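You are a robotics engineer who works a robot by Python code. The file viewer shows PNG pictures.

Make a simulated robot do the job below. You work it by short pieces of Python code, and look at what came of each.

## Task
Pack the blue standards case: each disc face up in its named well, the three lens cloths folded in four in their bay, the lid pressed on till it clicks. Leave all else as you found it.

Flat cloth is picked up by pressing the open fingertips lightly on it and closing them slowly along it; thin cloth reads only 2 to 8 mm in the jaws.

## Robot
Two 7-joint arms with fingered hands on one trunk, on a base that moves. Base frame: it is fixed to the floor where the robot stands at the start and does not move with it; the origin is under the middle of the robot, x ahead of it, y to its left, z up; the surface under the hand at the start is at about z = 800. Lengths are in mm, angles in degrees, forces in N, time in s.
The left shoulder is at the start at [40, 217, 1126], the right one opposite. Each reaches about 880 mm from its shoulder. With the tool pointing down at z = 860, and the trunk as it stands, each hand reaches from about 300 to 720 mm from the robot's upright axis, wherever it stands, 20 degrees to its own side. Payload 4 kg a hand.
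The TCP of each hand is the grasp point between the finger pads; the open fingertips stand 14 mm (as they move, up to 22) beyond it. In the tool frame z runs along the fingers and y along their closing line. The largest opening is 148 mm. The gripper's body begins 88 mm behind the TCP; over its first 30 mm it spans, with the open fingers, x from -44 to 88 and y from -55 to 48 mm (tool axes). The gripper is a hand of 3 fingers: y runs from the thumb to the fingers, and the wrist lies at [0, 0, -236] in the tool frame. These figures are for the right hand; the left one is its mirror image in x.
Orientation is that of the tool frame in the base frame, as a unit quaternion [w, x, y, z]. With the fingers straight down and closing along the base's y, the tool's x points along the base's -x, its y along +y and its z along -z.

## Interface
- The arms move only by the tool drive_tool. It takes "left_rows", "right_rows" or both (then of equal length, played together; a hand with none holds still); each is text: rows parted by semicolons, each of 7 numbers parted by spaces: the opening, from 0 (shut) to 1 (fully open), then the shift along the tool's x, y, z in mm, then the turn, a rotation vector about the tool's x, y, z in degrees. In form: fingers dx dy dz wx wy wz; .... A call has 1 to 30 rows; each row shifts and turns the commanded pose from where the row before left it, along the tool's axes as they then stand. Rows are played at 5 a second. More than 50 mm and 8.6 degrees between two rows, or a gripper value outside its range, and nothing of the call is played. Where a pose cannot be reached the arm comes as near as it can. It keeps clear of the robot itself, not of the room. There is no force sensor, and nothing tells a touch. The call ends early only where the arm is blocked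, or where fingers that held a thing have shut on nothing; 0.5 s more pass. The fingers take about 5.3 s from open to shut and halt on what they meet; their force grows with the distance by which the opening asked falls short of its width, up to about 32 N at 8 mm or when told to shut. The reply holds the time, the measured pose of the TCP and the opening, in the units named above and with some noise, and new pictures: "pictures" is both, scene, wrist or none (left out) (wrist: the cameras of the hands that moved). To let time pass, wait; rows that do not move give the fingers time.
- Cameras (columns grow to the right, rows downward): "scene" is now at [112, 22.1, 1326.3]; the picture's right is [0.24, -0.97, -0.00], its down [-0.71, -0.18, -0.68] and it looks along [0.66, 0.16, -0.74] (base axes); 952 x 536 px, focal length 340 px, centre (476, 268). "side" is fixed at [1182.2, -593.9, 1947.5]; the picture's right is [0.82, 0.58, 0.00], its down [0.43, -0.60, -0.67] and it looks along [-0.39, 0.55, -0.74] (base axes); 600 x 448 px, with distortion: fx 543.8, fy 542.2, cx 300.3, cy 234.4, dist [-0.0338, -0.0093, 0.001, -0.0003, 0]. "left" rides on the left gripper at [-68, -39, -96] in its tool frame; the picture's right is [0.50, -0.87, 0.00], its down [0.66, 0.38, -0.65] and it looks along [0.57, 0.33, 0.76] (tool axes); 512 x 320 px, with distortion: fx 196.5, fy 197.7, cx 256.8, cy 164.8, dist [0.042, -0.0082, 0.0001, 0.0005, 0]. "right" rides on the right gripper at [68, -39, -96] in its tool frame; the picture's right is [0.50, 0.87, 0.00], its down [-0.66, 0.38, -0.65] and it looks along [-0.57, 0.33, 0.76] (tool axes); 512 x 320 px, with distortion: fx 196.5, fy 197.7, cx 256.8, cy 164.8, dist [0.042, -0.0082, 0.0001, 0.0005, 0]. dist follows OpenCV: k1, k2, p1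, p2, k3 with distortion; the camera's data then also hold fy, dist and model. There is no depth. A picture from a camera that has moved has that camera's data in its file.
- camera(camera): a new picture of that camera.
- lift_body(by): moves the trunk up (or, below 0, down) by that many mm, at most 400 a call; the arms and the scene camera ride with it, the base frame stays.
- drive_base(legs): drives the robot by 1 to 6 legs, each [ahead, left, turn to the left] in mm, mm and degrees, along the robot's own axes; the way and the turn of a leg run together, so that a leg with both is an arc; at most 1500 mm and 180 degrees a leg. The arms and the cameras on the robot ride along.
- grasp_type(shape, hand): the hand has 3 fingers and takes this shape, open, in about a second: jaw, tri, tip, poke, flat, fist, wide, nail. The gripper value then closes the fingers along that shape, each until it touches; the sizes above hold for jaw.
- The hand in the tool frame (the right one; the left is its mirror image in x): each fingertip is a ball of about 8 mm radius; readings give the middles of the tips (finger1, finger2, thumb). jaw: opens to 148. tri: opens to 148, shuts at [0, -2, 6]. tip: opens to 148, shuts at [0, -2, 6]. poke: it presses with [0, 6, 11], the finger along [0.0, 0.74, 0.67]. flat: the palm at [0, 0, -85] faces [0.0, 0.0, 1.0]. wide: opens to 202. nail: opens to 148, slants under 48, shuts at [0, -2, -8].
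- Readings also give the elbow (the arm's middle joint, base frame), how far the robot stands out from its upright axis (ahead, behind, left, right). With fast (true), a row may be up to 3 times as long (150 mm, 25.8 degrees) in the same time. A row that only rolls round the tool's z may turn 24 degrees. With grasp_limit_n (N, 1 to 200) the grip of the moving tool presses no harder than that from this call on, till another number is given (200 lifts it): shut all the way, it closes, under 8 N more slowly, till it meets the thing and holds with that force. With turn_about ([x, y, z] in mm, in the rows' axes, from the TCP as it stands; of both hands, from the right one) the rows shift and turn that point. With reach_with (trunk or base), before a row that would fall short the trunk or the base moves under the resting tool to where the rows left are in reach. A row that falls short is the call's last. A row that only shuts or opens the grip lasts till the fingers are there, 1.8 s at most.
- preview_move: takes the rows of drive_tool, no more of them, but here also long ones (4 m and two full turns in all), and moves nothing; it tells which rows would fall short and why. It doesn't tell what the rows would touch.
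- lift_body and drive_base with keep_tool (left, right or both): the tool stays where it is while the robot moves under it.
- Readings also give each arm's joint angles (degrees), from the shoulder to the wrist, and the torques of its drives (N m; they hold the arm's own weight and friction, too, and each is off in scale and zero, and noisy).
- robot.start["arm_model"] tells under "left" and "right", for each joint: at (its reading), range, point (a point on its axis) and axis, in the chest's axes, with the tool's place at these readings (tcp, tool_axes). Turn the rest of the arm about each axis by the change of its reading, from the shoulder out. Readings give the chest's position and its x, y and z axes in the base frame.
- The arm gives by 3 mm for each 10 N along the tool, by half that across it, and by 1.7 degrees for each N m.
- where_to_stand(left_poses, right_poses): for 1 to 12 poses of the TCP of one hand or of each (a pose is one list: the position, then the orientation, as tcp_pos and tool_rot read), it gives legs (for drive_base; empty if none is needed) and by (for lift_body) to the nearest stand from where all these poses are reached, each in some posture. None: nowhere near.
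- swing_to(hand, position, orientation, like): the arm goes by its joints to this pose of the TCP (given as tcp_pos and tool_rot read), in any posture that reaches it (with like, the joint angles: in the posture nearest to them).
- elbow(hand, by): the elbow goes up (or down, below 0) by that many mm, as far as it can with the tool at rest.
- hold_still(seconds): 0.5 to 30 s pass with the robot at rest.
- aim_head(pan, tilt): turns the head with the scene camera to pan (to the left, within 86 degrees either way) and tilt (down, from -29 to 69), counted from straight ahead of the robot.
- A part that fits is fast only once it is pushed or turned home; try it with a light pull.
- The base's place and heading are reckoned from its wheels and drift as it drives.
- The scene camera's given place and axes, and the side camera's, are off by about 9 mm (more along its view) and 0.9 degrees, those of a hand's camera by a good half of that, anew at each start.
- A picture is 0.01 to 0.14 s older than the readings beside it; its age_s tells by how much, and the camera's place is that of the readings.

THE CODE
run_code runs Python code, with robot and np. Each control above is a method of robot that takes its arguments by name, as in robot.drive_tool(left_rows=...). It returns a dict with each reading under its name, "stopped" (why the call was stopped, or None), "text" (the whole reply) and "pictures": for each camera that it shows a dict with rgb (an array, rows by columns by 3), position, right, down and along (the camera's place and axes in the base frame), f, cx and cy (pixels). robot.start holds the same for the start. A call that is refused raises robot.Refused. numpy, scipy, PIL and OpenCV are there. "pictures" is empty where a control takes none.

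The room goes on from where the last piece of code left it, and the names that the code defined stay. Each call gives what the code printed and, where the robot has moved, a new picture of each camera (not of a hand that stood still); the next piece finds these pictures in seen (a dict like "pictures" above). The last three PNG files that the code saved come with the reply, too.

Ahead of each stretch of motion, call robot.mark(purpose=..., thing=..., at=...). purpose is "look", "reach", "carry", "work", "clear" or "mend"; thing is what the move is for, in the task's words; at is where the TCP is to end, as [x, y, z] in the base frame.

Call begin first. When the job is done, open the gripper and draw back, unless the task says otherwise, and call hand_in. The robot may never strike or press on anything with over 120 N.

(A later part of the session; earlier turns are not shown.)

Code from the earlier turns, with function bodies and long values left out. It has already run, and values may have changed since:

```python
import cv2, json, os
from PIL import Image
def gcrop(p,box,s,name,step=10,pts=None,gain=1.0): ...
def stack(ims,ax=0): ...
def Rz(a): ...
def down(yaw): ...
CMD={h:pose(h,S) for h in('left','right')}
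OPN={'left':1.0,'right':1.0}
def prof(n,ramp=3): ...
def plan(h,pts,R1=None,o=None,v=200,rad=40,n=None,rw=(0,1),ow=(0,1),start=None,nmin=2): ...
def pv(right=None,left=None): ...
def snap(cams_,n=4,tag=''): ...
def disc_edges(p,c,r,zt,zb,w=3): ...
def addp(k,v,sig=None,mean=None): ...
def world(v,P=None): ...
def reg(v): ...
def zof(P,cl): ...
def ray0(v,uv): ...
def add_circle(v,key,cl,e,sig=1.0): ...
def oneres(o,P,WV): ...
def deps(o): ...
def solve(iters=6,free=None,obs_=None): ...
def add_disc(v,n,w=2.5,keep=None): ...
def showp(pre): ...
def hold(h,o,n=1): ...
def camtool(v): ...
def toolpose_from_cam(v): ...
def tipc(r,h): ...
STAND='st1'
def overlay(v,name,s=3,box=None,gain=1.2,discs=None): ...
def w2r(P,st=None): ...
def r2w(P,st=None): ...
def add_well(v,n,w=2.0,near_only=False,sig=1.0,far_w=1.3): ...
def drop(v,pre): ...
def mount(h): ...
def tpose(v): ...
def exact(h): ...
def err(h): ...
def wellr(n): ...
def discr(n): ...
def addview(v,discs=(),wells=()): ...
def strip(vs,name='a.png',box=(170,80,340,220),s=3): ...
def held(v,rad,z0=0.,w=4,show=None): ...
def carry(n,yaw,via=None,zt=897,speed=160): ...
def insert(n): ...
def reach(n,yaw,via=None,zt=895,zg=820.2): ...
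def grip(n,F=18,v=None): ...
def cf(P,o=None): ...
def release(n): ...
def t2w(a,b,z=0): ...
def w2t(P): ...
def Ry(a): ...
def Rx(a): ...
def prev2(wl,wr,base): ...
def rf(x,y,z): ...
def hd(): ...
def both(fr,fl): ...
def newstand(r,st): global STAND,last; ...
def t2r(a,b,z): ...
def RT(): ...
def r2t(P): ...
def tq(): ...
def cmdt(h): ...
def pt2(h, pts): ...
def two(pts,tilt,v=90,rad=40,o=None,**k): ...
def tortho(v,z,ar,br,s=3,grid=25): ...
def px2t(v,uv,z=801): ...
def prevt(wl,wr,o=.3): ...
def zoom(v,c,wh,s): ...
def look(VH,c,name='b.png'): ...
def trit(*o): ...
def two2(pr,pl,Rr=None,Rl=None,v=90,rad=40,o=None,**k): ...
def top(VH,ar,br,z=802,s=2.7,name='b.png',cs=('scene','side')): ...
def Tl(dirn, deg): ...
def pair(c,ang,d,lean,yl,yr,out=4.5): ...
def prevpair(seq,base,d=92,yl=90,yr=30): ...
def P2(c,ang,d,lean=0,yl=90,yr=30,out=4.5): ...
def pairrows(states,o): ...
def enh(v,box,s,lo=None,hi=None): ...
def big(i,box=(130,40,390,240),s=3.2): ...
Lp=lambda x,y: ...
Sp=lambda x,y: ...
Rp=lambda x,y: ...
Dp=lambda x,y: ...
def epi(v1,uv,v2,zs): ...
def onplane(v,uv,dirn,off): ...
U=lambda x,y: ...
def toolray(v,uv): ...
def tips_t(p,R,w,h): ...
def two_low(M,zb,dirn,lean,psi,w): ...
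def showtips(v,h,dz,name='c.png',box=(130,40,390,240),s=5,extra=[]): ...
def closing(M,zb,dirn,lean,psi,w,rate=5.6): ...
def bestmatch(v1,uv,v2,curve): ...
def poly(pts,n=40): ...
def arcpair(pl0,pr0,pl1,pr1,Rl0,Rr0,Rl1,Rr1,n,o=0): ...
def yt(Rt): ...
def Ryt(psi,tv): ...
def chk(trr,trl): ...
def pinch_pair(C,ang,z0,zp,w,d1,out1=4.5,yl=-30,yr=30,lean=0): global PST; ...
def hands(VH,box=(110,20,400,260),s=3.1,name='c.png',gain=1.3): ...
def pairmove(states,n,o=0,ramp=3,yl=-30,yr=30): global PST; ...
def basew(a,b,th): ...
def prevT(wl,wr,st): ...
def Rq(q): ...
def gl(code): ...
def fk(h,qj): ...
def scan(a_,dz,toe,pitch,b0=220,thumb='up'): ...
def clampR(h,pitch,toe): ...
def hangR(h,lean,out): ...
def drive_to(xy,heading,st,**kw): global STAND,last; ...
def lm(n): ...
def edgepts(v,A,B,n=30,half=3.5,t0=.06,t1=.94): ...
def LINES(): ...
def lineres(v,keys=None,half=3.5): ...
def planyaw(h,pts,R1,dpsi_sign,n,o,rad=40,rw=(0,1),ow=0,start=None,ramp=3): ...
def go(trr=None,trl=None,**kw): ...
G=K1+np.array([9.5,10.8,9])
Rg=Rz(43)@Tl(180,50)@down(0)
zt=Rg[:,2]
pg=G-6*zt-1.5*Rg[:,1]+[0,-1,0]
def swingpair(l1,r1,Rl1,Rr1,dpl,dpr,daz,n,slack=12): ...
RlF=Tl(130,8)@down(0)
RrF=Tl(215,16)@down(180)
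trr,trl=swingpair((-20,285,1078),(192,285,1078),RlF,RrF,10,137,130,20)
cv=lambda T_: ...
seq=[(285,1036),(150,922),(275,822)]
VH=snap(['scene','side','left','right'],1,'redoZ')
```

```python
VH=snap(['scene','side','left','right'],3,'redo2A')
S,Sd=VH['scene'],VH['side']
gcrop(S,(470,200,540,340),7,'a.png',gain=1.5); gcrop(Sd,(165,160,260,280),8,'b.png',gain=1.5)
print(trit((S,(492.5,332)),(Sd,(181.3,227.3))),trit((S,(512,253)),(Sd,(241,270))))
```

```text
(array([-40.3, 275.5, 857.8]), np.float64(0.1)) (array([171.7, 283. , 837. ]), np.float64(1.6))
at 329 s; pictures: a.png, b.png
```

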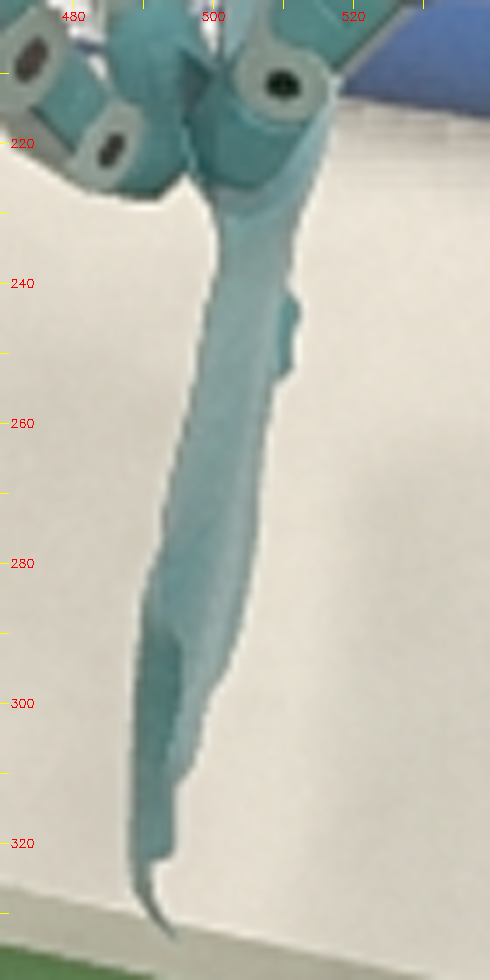

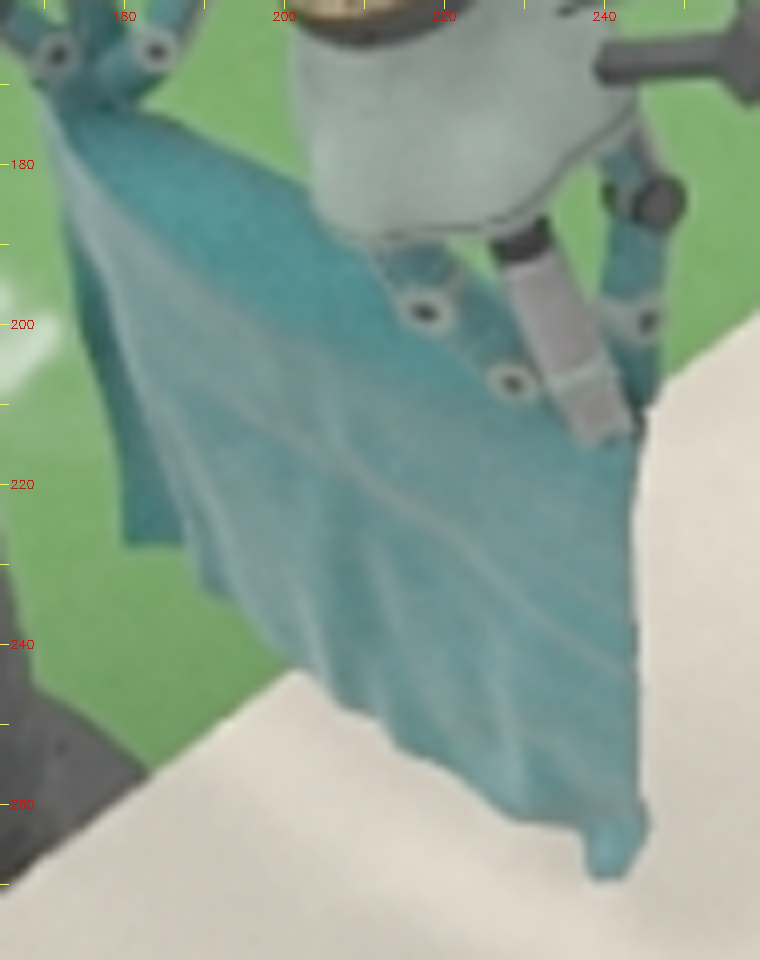

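```python
robot.mark(purpose='work',thing='teal lens cloth',at=[float(x) for x in t2r(190,265,822)])
W=[(283,1040),(243,1006),(150,922)]
trr,trl=two2([(196,b,z+6) for b,z in W],[(-13,b,z) for b,z in W],o=0,v=110,rad=30)
go(trr,trl)
VH=snap(['scene','side','left','right'],3,'redo2B')
Image.fromarray(stack([stack([tortho(VH[c],802,(-70,240),(90,330),2.7) for c in cs],1) for cs in(('scene','side','right'),)],0)).save('b.png')
Image.fromarray(stack([cv2.resize(VH[c]['rgb'],None,fx=1.7,fy=1.7,interpolation=cv2.INTER_CUBIC) for c in('left','right')],1)).save('c.png')
```

```text
right t 333.0 tcp [ 576.2 -109.3  928.1] err [0.2 1.1 0.1] [0.  0.  0.1] w 0.0 tips [[2.6, 5.2, 5.8], [-8.0, 0.4, 8.9], [0.7, -7.4, 8.0]] q [102, 17, -106, 69, -102, 79, -62]
left t 333.0 tcp [367.6 -90.4 921.5] err [-0.3  1.  -0.5] [-0.1 -0.1  0.2] w 0.0 tips [[-6.1, 4.3, 6.3], [4.0, 6.0, 6.9], [-0.3, -7.6, 7.3]] q [105, 8, -102, 103, -108, 84, -20]
["left joints allow a turn about the tool's z of: [150.0, -230.0]", "right joints allow a turn about the tool's z of: [240.0, -110.0]"]
at 333 s; pictures: scene, right, left, side, b.png, c.png
```

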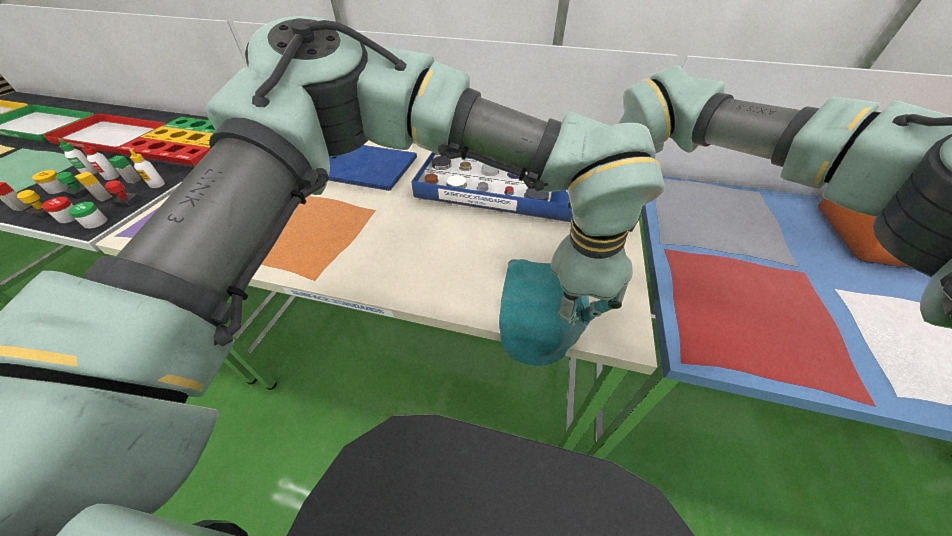

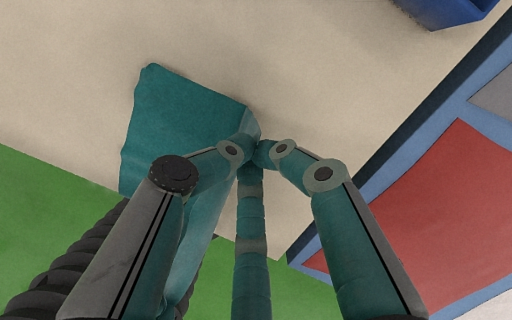

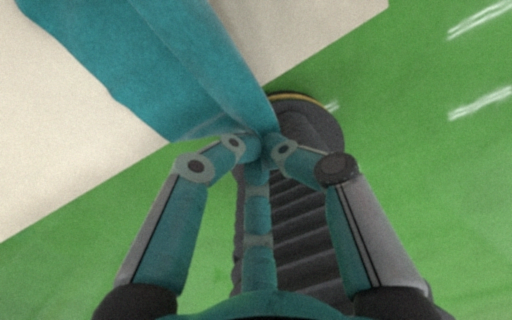

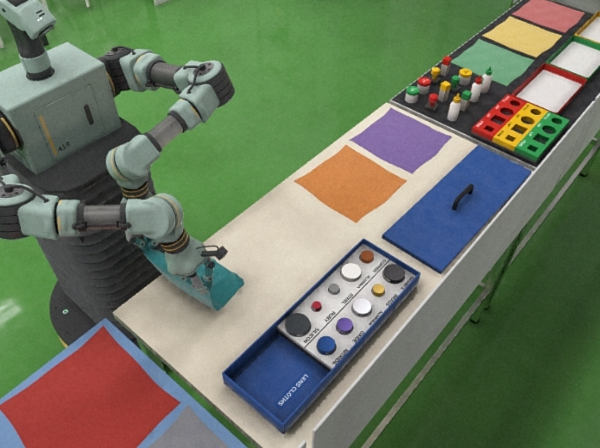

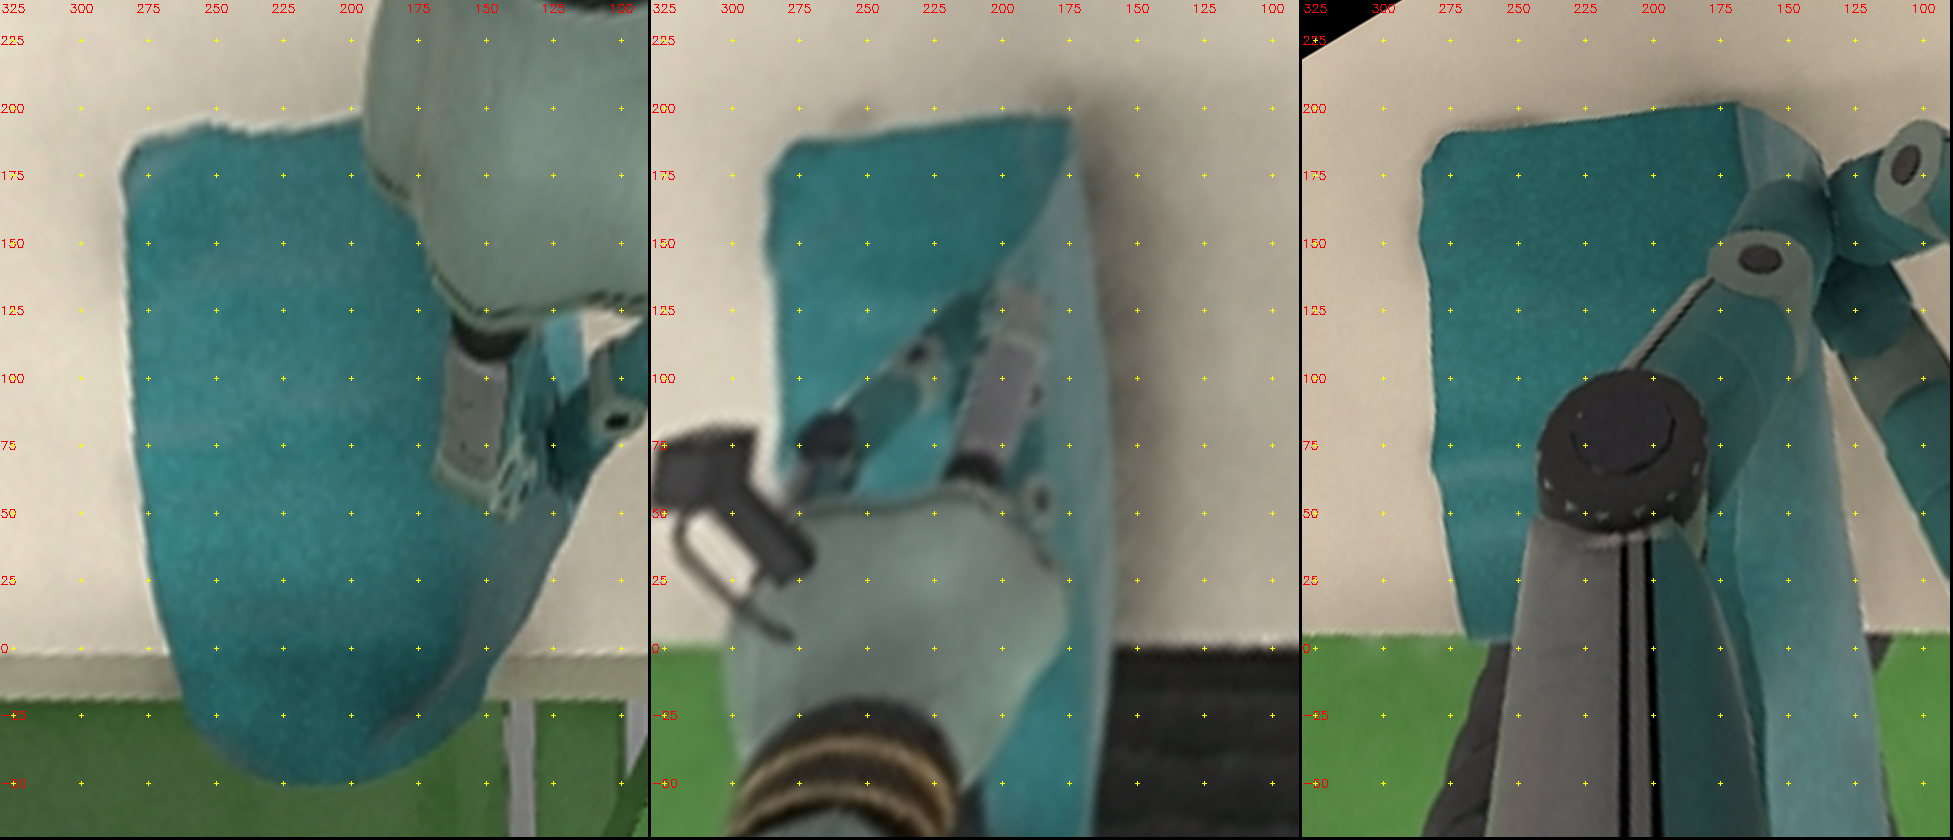

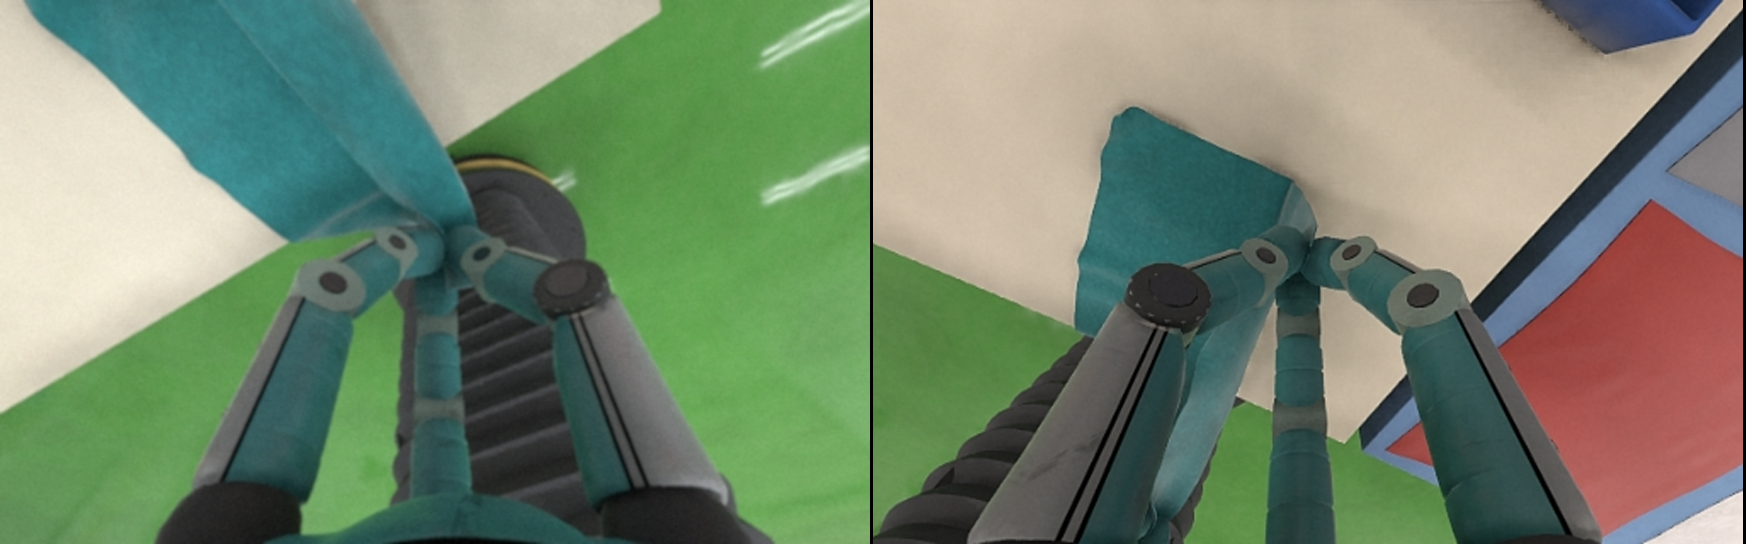

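```python
VH=snap(['scene','side','left'],10,'redo2C')
Image.fromarray(enh(VH['scene'],(480,290,600,380),11)).save('a.png')
Image.fromarray(enh(VH['left'],(130,70,290,190),8)).save('c.png')
```

```text
at 335 s; pictures: a.png, c.png
```

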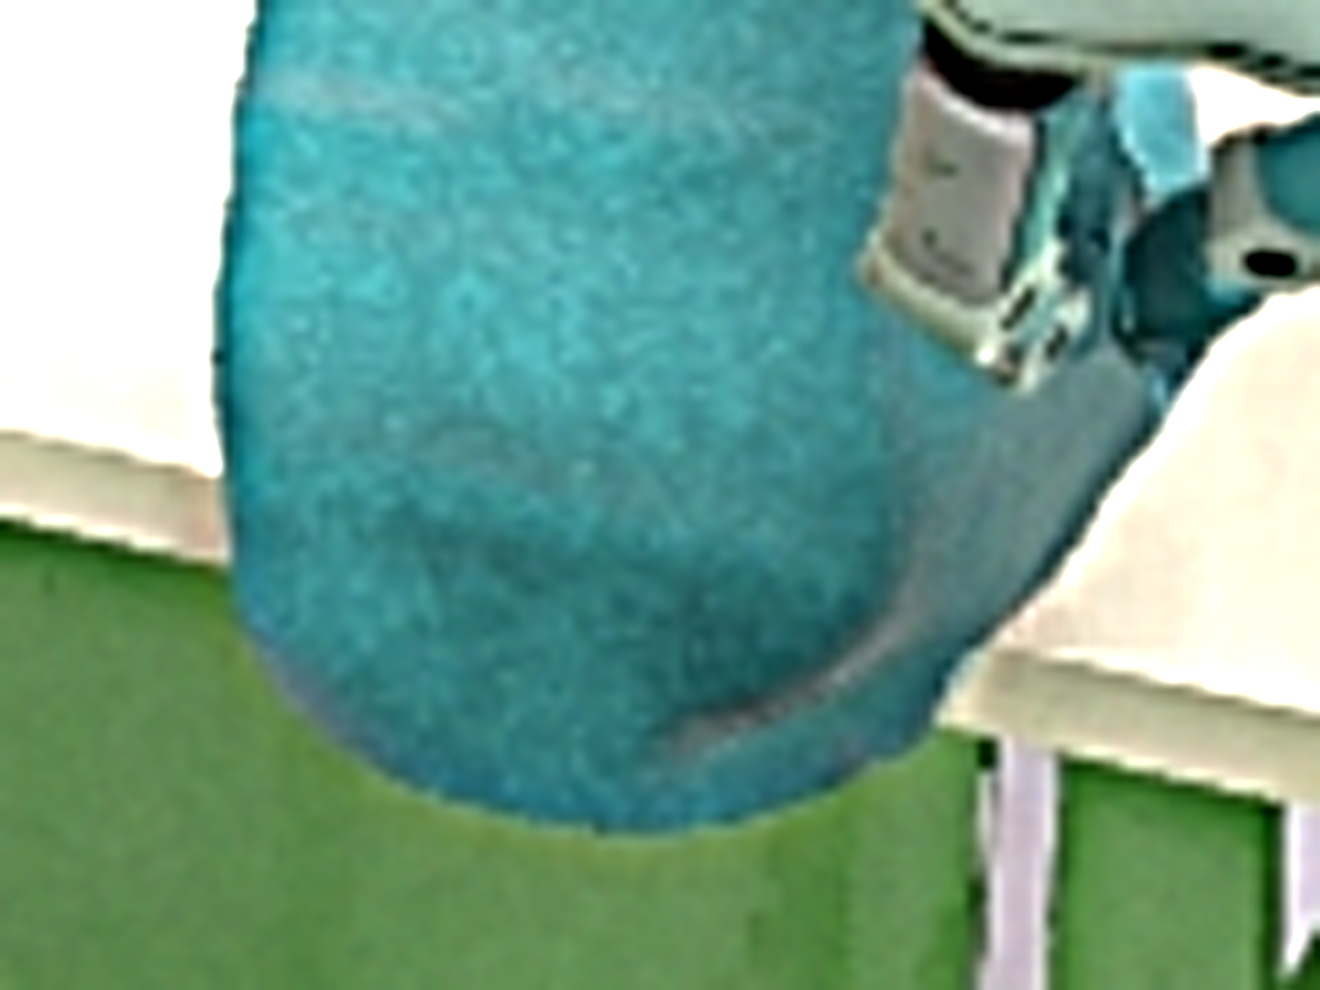

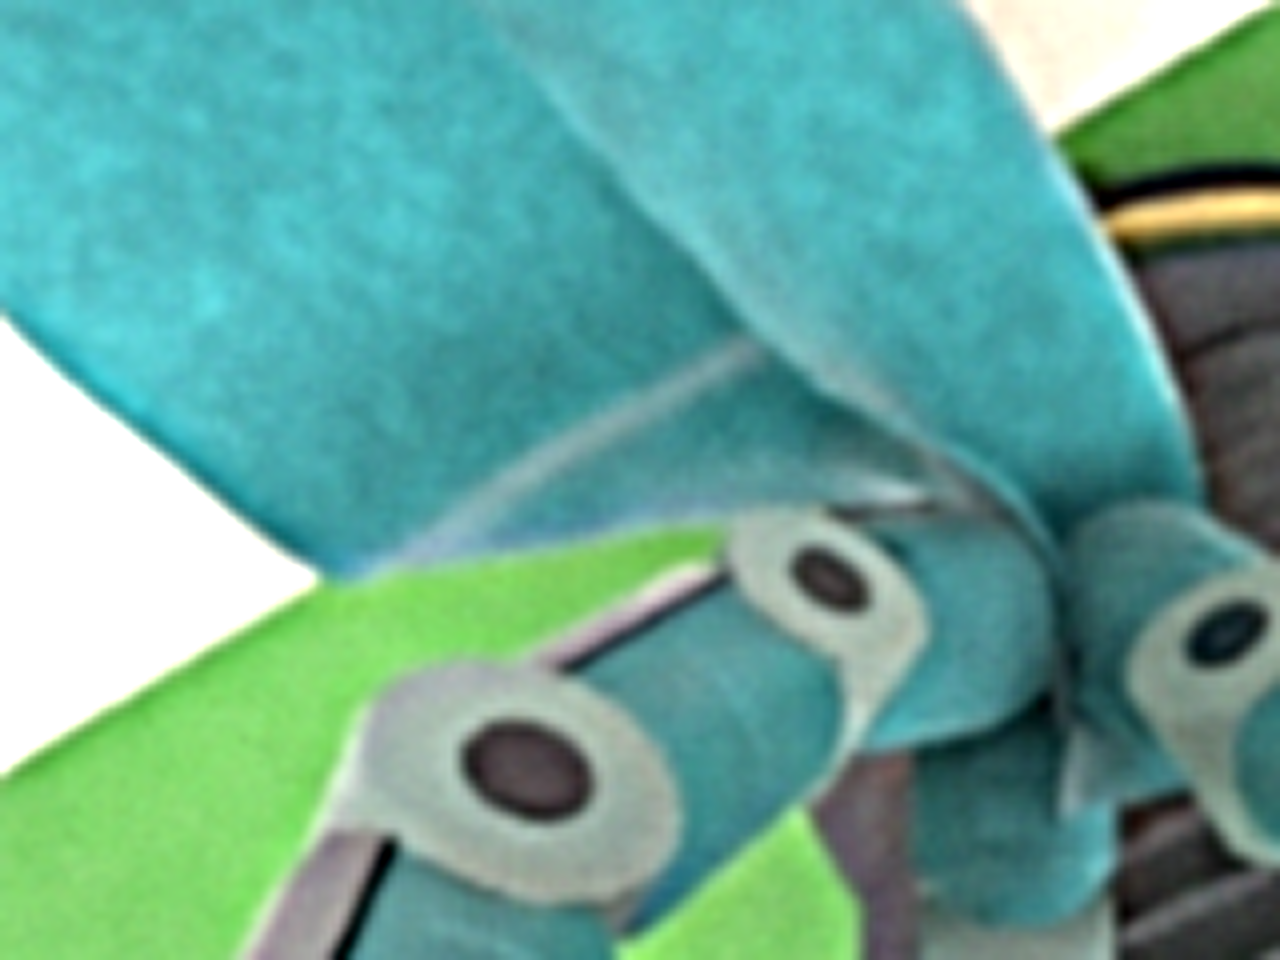

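```python
def short(o): return 'ok' if 'every row' in o[0] else ' | '.join(l[:5]+':'+l.split('fall short:')[1][:75] for l in o if 'fall short' in l)
def dirv(az,el=0): return np.array([np.cos(np.radians(az))*np.cos(np.radians(el)),np.sin(np.radians(az))*np.cos(np.radians(el)),np.sin(np.radians(el))])
st_=(-380,215,0); b0=225
pre_l=[((62,350,1075),RlF),((62,110,822),RlF),((150,260,930),down(45))]; pre_r=[((271,350,1075),Tl(215,22)@down(180)),((271,110,822),Tl(215,16)@down(180)),((120,60,930),down(165))]
print('flat',short(prevT(pre_l[:2],pre_r[:2],st_)))
Yl=[((262,b0,880),Tl(180,12)@down(90)),((262,b0,816),Tl(180,12)@down(90)),((262,b0,960),Tl(180,14)@down(90))]
Yr=[((45,b0,880),down(150)),((45,b0,816),down(150)),((45,b0,960),down(150))]
print('Y',short(prevT(pre_l+Yl,pre_r+Yr,st_)))
for az in(-15,-25,-35):
  for aE in(100,130):
    E=np.array([aE,b0+15,985.]); Wp=E+170*dirv(az); Wp[2]=850
    RE=Tl(250,15)@down(150+az); RW=Tl(150,20)@down(90+az)
    Gk=E+[0,0,-105]; res=[]
    for toe,pitch in((45,20),(55,20),(60,10)):
        Rc=Rz(-toe)@Tl(180,90-pitch)@down(180)
        wl=[(Wp,RW),(Wp+[-10,60,60],RW),(Gk+[0,150,20],Tl(130,45)@down(110)),(Gk-50*Rc[:,2],Rc),(Gk,Rc)]
        res.append(short(prevT(Yl[2:]+wl,Yr[2:]+[(E,RE)]*5,st_)))
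    print(az,aE,res)
```

```text
flat ok
Y ok
-15 100 ['left : row 1, 2, 5, 6 (row 1: the arm would meet the other arm; short by 150.0 mm | right: row 1, 2 (row 1: the arm would meet the other arm; short by 167.0 mm and 2', 'left : row 1, 2 (row 1: the arm would meet the other arm; short by 150.0 mm and 6 | right: row 1, 2 (row 1: the arm would meet the other arm; short by 167.0 mm and 2', 'left : row 1, 2 (row 1: the arm would meet the other arm; short by 150.0 mm and 6 | right: row 1, 2 (row 1: the arm would meet the other arm; short by 167.0 mm and 2']
-15 130 ['left : row 1, 2, 6 (row 1: the arm would meet the other arm; short by 150.0 mm an | right: row 1, 2 (row 1: the arm would meet the other arm; short by 167.0 mm and 2', 'left : row 1, 2 (row 1: the arm would meet the other arm; short by 150.0 mm and 6 | right: row 1, 2 (row 1: the arm would meet the other arm; short by 167.0 mm and 2', 'left : row 1, 2 (row 1: the arm would meet the other arm; short by 150.0 mm and 6 | right: row 1, 2 (row 1: the arm would meet the other arm; short by 167.0 mm and 2']
-25 100 ['left : row 1, 2, 5, 6 (row 1: the arm would meet the other arm; short by 150.0 mm | right: row 1, 2 (row 1: the arm would meet the other arm; short by 167.0 mm and 2', 'left : row 1, 2 (row 1: the arm would meet the other arm; short by 150.0 mm and 6 | right: row 1, 2 (row 1: the arm would meet the other arm; short by 167.0 mm and 2', 'left : row 1, 2 (row 1: the arm would meet the other arm; short by 150.0 mm and 6 | right: row 1, 2 (row 1: the arm would meet the other arm; short by 167.0 mm and 2']
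-25 130 ['left : row 1, 2, 6 (row 1: the arm would meet the other arm; short by 150.0 mm an | right: row 1, 2 (row 1: the arm would meet the other arm; short by 167.0 mm and 2', 'left : row 1, 2 (row 1: the arm would meet the other arm; short by 150.0 mm and 6 | right: row 1, 2 (row 1: the arm would meet the other arm; short by 167.0 mm and 2', 'left : row 1, 2 (row 1: the arm would meet the other arm; short by 150.0 mm and 6 | right: row 1, 2 (row 1: the arm would meet the other arm; short by 167.0 mm and 2']
-35 100 ['left : row 1, 2, 5, 6 (row 1: the arm would meet the other arm; short by 150.0 mm | right: row 1, 2 (row 1: the arm would meet the other arm; short by 167.0 mm and 2', 'left : row 1, 2 (row 1: the arm would meet the other arm; short by 150.0 mm and 6 | right: row 1, 2 (row 1: the arm would meet the other arm; short by 167.0 mm and 2', 'left : row 1, 2 (row 1: the arm would meet the other arm; short by 150.0 mm and 6 | right: row 1, 2 (row 1: the arm would meet the other arm; short by 167.0 mm and 2']
-35 130 ['left : row 1, 2, 6 (row 1: the arm would meet the other arm; short by 150.0 mm an | right: row 1, 2 (row 1: the arm would meet the other arm; short by 167.0 mm and 2', 'left : row 1, 2 (row 1: the arm would meet the other arm; short by 150.0 mm and 6 | right: row 1, 2 (row 1: the arm would meet the other arm; short by 167.0 mm and 2', 'left : row 1, 2 (row 1: the arm would meet the other arm; short by 150.0 mm and 6 | right: row 1, 2 (row 1: the arm would meet the other arm; short by 167.0 mm and 2']
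at 335 s; pictures: scene, side
```

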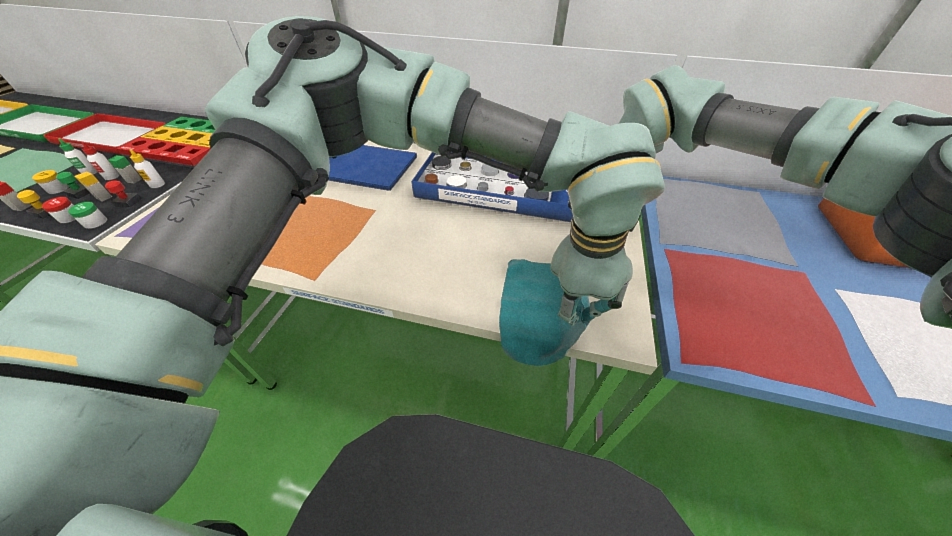

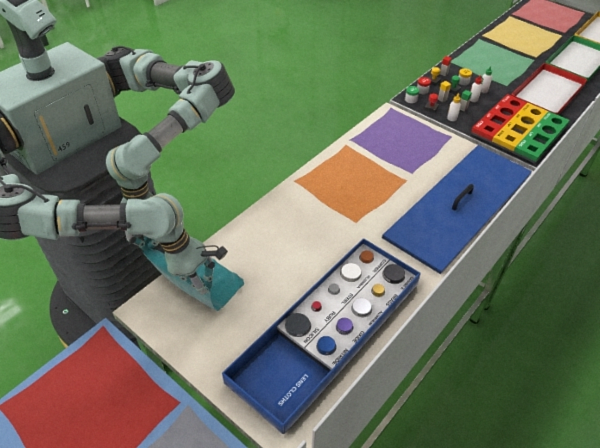

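```python
def mpsi(psi,sg): return psi if sg>0 else 180-psi      # sg=+1: right hand holds the closed corner
def mdir(d,sg): return d if sg>0 else -d
def seqE(sg,az,aE,toe,pitch,b0=215,zE=985):
    YW=[((262,b0,880),Tl(180,12)@down(90)),((262,b0,816),Tl(180,12)@down(90)),((262,b0,960),Tl(180,14)@down(90))]
    YE=[((45,b0,z),down(mpsi(150,sg))) for z in(880,816,960)]
    E=np.array([aE,b0+15*sg,zE]); Wp=E+170*dirv(mdir(az,sg)); Wp[2]=850
    RE=Tl(mdir(250,sg),15)@down(mpsi(150+az,sg)); RW=Tl(mdir(150,sg),20)@down(mpsi(90+az,sg))
    Gk=E+[0,0,-105]; Rc=Rz(-toe*sg)@Tl(180,90-pitch)@down(mpsi(180,sg))
    wW=YW+[(Wp,RW),(Wp+[-10,70*sg,60],RW),(Gk+[20,170*sg,20],Tl(mdir(120,sg),45)@down(mpsi(110,sg))),(Gk-50*Rc[:,2],Rc),(Gk,Rc)]
    wE=YE+[(E,RE)]*5
    return (wW,wE) if sg>0 else (wE,wW)
for az in(-15,-25,-35):
  for aE in(100,130):
    print(az,aE,[short(prevT(*seqE(-1,az,aE,toe,pitch),st_)) for toe,pitch in((45,20),(55,20),(60,10))])
```

```text
-15 100 ['left : row 4 (row 4: the arm would meet the other arm; short by 22.0 mm and 7.0 d | right: row 4, 7, 8 (row 4: the arm would meet the other arm; short by 50.0 mm and', 'left : row 4 (row 4: the arm would meet the other arm; short by 22.0 mm and 7.0 d | right: row 4 (row 4: the arm would meet the other arm; short by 50.0 mm and 8.0 d', 'left : row 4 (row 4: the arm would meet the other arm; short by 22.0 mm and 7.0 d | right: row 4 (row 4: the arm would meet the other arm; short by 50.0 mm and 8.0 d']
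-15 130 ['right: row 7, 8 (row 7: joint 5 at its end (1 is at the shoulder); short by 5.0 m', 'ok', 'ok']
-25 100 ['left : row 4 (row 4: the arm would meet the other arm; short by 35.0 mm and 17.0  | right: row 4, 7, 8 (row 4: the arm would meet the other arm; short by 53.0 mm and', 'left : row 4 (row 4: the arm would meet the other arm; short by 35.0 mm and 17.0  | right: row 4 (row 4: the arm would meet the other arm; short by 53.0 mm and 11.0 ', 'left : row 4 (row 4: the arm would meet the other arm; short by 35.0 mm and 17.0  | right: row 4 (row 4: the arm would meet the other arm; short by 53.0 mm and 11.0 ']
-25 130 ['left : row 4 (row 4: the arm would meet the other arm; short by 40.0 mm and 13.0  | right: row 4, 7, 8 (row 4: the arm would meet the other arm; short by 54.0 mm and', 'left : row 4 (row 4: the arm would meet the other arm; short by 40.0 mm and 13.0  | right: row 4 (row 4: the arm would meet the other arm; short by 54.0 mm and 11.0 ', 'left : row 4 (row 4: the arm would meet the other arm; short by 40.0 mm and 13.0  | right: row 4 (row 4: the arm would meet the other arm; short by 54.0 mm and 11.0 ']
-35 100 ['right: row 4, 5, 6, 7, 8 (row 4: the arm would meet the other arm; short by 84.0 ', 'right: row 4, 5, 6, 7, 8 (row 4: the arm would meet the other arm; short by 84.0 ', 'right: row 4, 5, 6, 7, 8 (row 4: the arm would meet the other arm; short by 84.0 ']
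-35 130 ['left : row 4 (row 4: the arm would meet the other arm; short by 46.0 mm and 19.0  | right: row 4, 7, 8 (row 4: the arm would meet the other arm; short by 75.0 mm and', 'left : row 4 (row 4: the arm would meet the other arm; short by 46.0 mm and 19.0  | right: row 4 (row 4: the arm would meet the other arm; short by 75.0 mm and 19.0 ', 'left : row 4 (row 4: the arm would meet the other arm; short by 46.0 mm and 19.0  | right: row 4 (row 4: the arm would meet the other arm; short by 75.0 mm and 19.0 ']
at 335 s; pictures: scene, side
```

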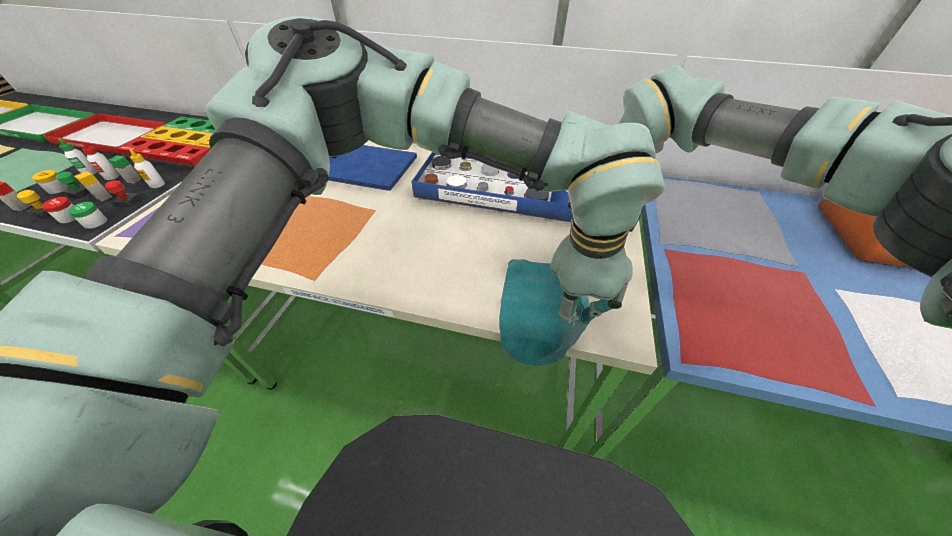

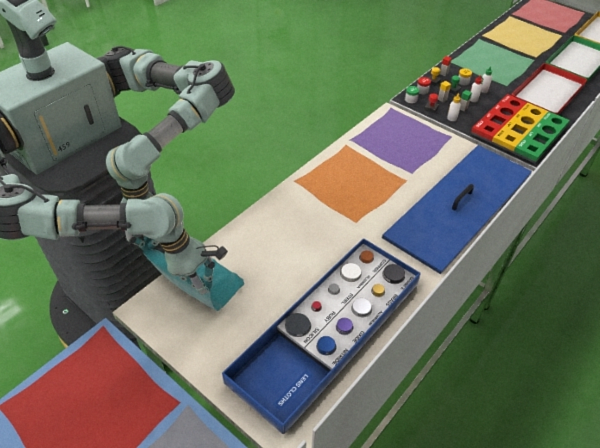

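```python
import time
names=['plan','planyaw','play','go','chk','pv','hold','both','two2','P2','pairrows','pairmove','pinch_pair','two_low','closing','arcpair','swingpair','hangR','clampR','seqE','mpsi','mdir','dirv','prevt','prevT','short','fk','down','Tl','Rz','Ry','yt','Ryt','RT','t2w','w2t','t2r','r2t','cmdt','drive_to','snap','reg','world','proj','trit','px2t','bestmatch','err','exact','tpose','lineres','overlay','tortho','top','look','zoom','gcrop','enh','hands','showtips','stack']
print(cmdt('left'),cmdt('right'),OPN,STAND)
```

```text
plan (h, pts, R1=None, o=None, v=200, rad=40, n=None, rw=(0, 1), ow=(0, 1), start=None, nmin=2)
planyaw (h, pts, R1, dpsi_sign, n, o, rad=40, rw=(0, 1), ow=0, start=None, ramp=3)
play (right=None, left=None, quiet=False, **kw)
go (trr=None, trl=None, **kw)
chk (trr, trl)
pv (right=None, left=None)
hold (h, o, n=1)
both (fr, fl)
two2 (pr, pl, Rr=None, Rl=None, v=90, rad=40, o=None, **k)
P2 (c, ang, d, lean=0, yl=90, yr=30, out=4.5)
pairrows (states, o)
pairmove (states, n, o=0, ramp=3, yl=-30, yr=30)
pinch_pair (C, ang, z0, zp, w, d1, out1=4.5, yl=-30, yr=30, lean=0)
two_low (M, zb, dirn, lean, psi, w)
closing (M, zb, dirn, lean, psi, w, rate=5.6)
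arcpair (pl0, pr0, pl1, pr1, Rl0, Rr0, Rl1, Rr1, n, o=0)
swingpair (l1, r1, Rl1, Rr1, dpl, dpr, daz, n, slack=12)
hangR (h, lean, out)
clampR (h, pitch, toe)
mpsi (psi, sg)
mdir (d, sg)
dirv (az, el=0)
prevt (wl, wr, o=0.3)
prevT (wl, wr, st)
short (o)
fk (h, qj)
down (yaw)
Tl (dirn, deg)
Rz (a)
Ry (a)
yt (Rt)
Ryt (psi, tv)
RT ()
t2w (a, b, z=0)
w2t (P)
t2r (a, b, z)
r2t (P)
cmdt (h)
drive_to (xy, heading, st, **kw)
snap (cams_, n=4, tag='')
reg (v)
world (v, P=None)
proj (p, X)
trit (*o)
px2t (v, uv, z=801)
bestmatch (v1, uv, v2, curve)
err (h)
exact (h)
tpose (v)
lineres (v, keys=None, half=3.5)
overlay (v, name, s=3, box=None, gain=1.2, discs=None)
tortho (v, z, ar, br, s=3, grid=25)
top (VH, ar, br, z=802, s=2.7, name='b.png', cs=('scene', 'side'))
look (VH, c, name='b.png')
zoom (v, c, wh, s)
gcrop (p, box, s, name, step=10, pts=None, gain=1.0)
enh (v, box, s, lo=None, hi=None)
hands (VH, box=(110, 20, 400, 260), s=3.1, name='c.png', gain=1.3)
showtips (v, h, dz, name='c.png', box=(130, 40, 390, 240), s=5, extra=[])
stack (ims, ax=0)
[-13. 150. 922.] [196. 150. 928.] {'left': 0, 'right': 0} st4
at 335 s; pictures: none, as the robot has not moved
```

```python
VH=snap(['scene','side','left','right'],4,'k0')
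print(type(VH), VH.keys() if hasattr(VH,'keys') else len(VH))
from PIL import Image
Image.fromarray(np.clip(VH['scene']['rgb'],0,255).astype('uint8')).resize((1428,804)).save('a.png')
Image.fromarray(np.clip(VH['side']['rgb'],0,255).astype('uint8')).resize((1200,896)).save('b.png')
hands(VH)
```

```text
<class 'dict'> dict_keys(['scene', 'side', 'left', 'right'])
at 335 s; pictures: a.png, b.png, c.png
```

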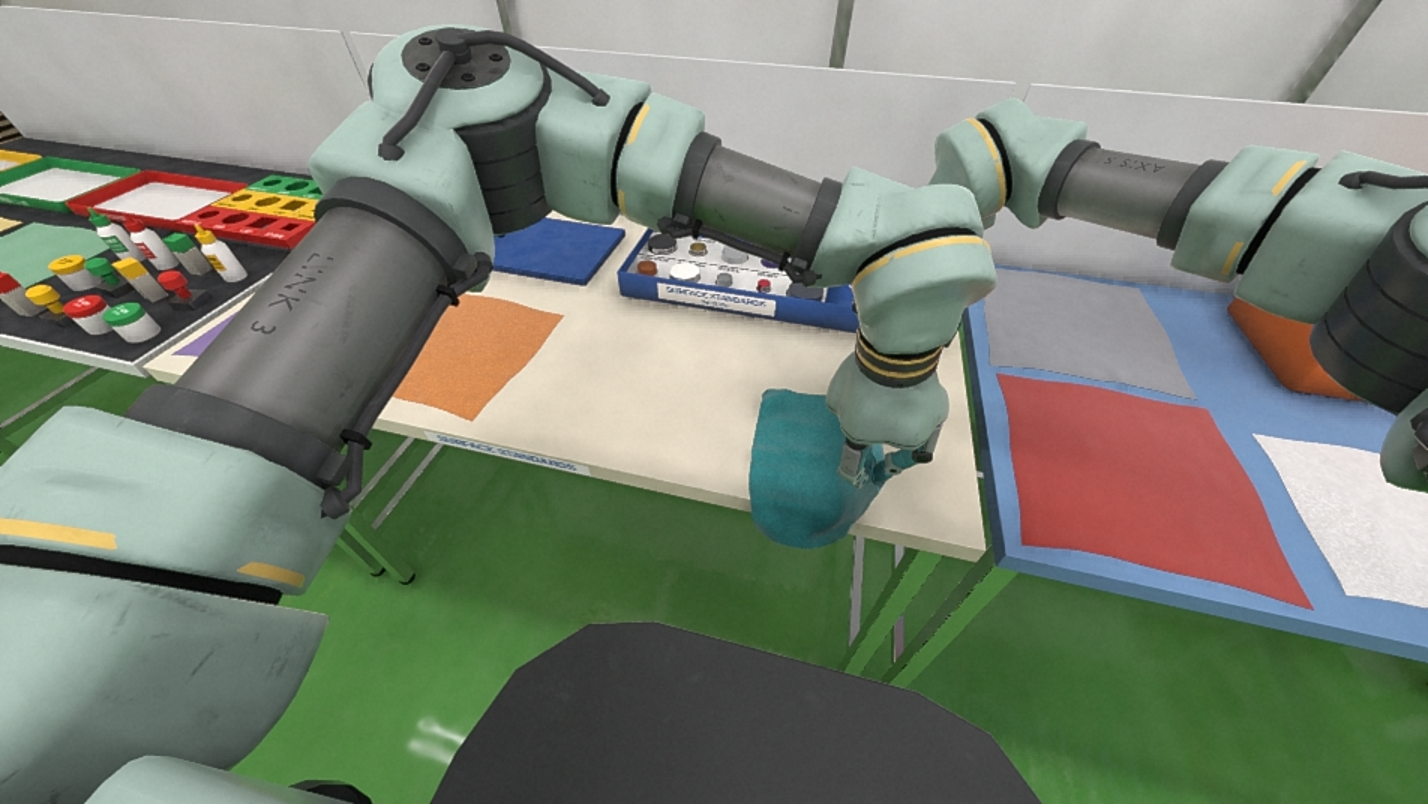

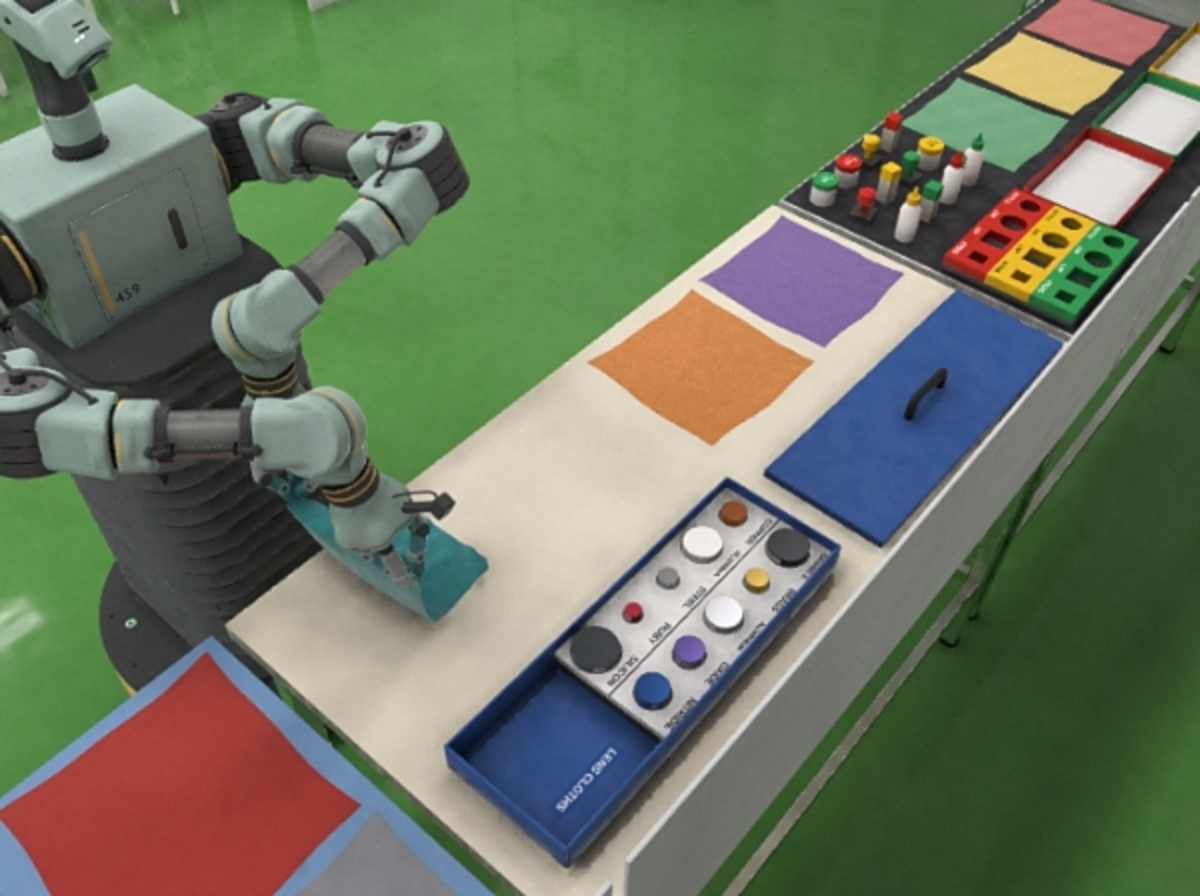

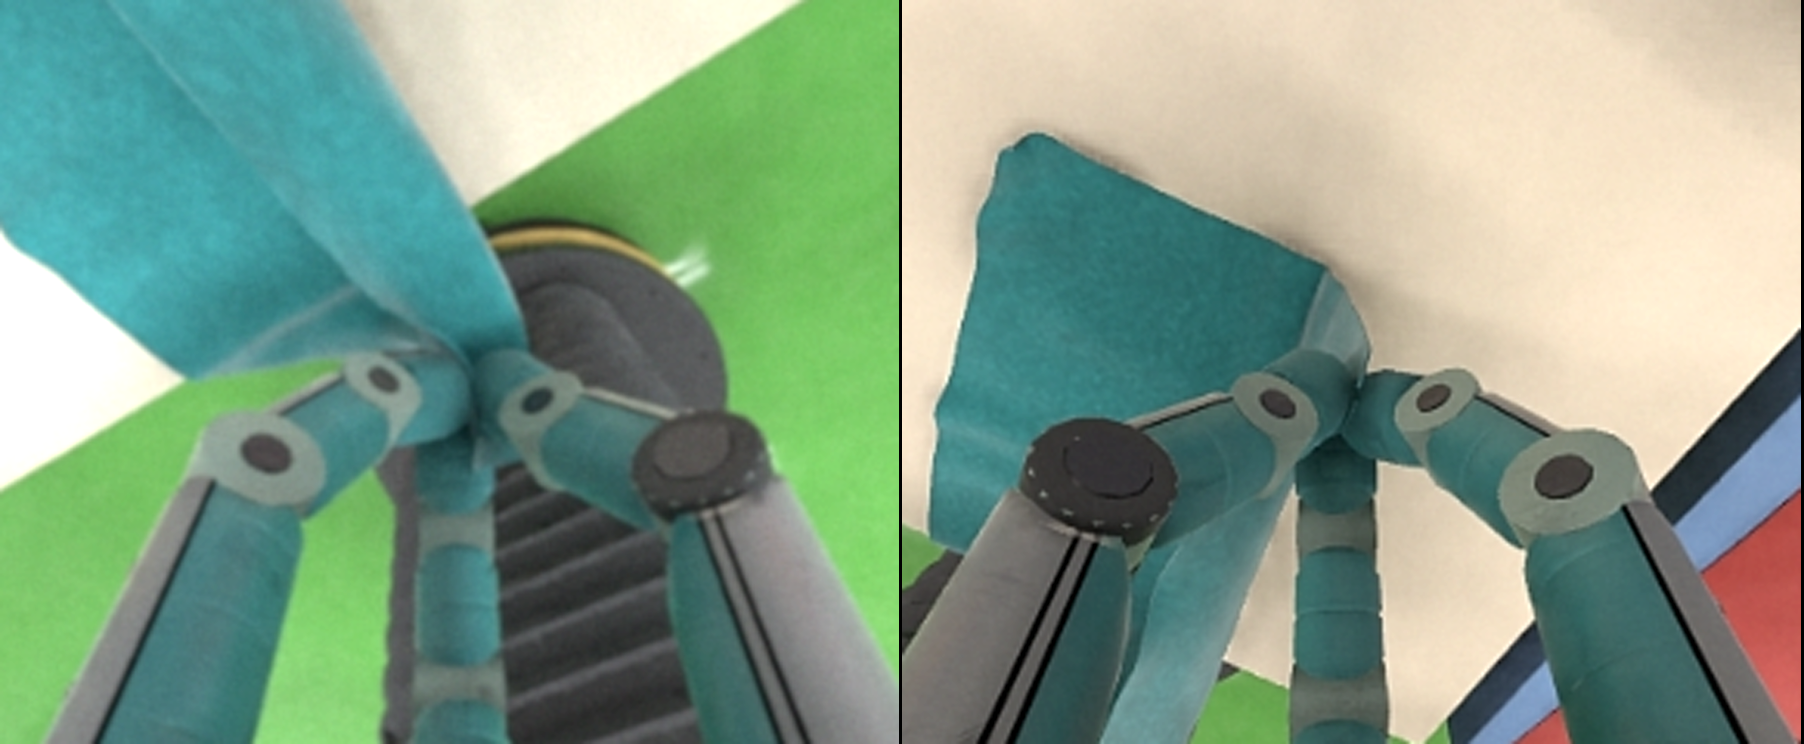

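```python
RrG=Tl(215,22)@down(180)
robot.mark(purpose='mend',thing='teal lens cloth',at=list(np.round(t2w(-13,345,1075))))
trr,trl=two2([(196,235,1020),(196,345,1078)],[(-13,235,1017),(-13,345,1075)],Rr=RrG,Rl=RlF,v=150,rad=80,o=0)
chk(trr,trl)
r=go(trr,trl)
```

```text
right max step 29.4 max turn 0.7 11
left max step 29.7 max turn 0.0 11
dist [209. 209. 209. 209. 209. 209. 209. 209. 209. 209. 209.]
right t 338.8 tcp [ 593.3   85.1 1077.9] err [-0.4  1.3 -0.1] [-0.2  0.   0.1] w 0.0 tips [[2.6, 5.2, 5.8], [-8.0, 0.4, 8.9], [0.7, -7.4, 8.0]] q [112, -14, -102, 32, -96, 92, -71]
left t 338.8 tcp [ 385.   103.5 1074.3] err [-0.6  0.7 -0.7] [ 0.1 -0.2  0.2] w 0.0 tips [[-6.1, 4.3, 6.3], [4.0, 6.0, 6.9], [-0.3, -7.6, 7.3]] q [124, 36, -100, 110, -95, 100, -49]
["left joints allow a turn about the tool's z of: [120.0, -220.0]", "right joints allow a turn about the tool's z of: [240.0, -100.0]"]
at 339 s; pictures: scene, right, left, side
```

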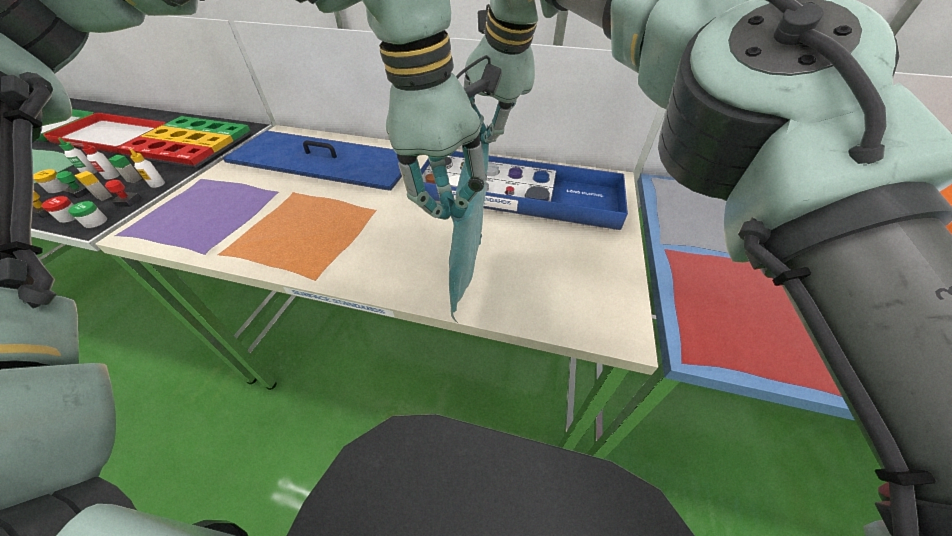

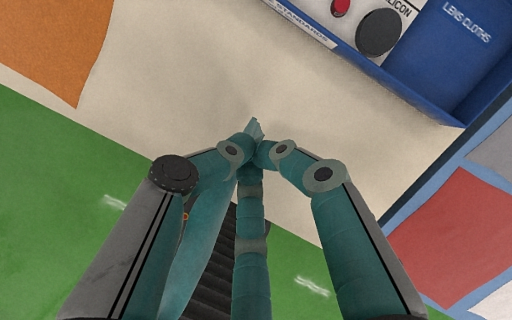

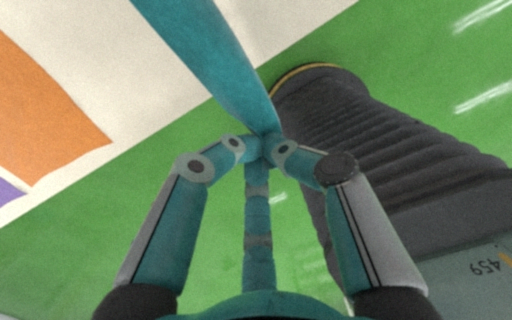

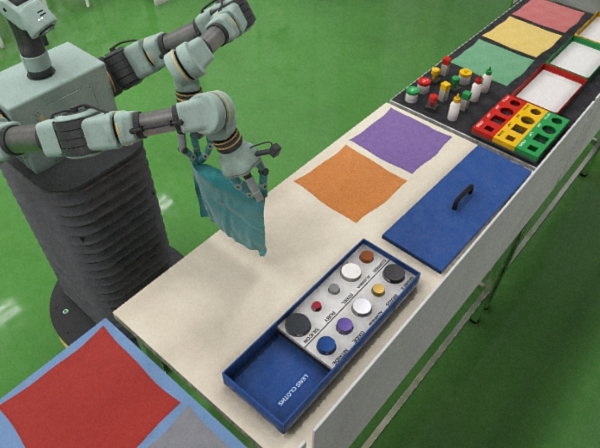

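```python
robot.mark(purpose='mend',thing='teal lens cloth',at=list(np.round(t2w(62,345,1075))))
r=drive_to(t2w(-383,215,0),-5.3,'st5')
VH=snap(['scene','side','left','right'],4,'k1')
print(cmdt('left'),cmdt('right'))
print(lineres(VH['scene']))
look(VH,(160,345,940))
```

```text
leg [75.1 -0.3] -0.010684309710587314 wanted [5.3 6.9] got [5.1, 4.2, -5.4] None
[  59.4  344.5 1075.8] [ 268.6  344.8 1079.3]
{'front': (30, 0.2, 0.1), 'right': (30, 0.45, 0.15), 'cfar': (27, -0.5, 0.2), 'cleft': (22, 0.2, 0.45), 'cright': (30, 1.6, 0.1), 'cbot': (26, -1.0, 0.0)}
scene box (345, 135) s 4
side box (175, 148) s 5
at 341 s; pictures: scene, right, left, side, b.png
```

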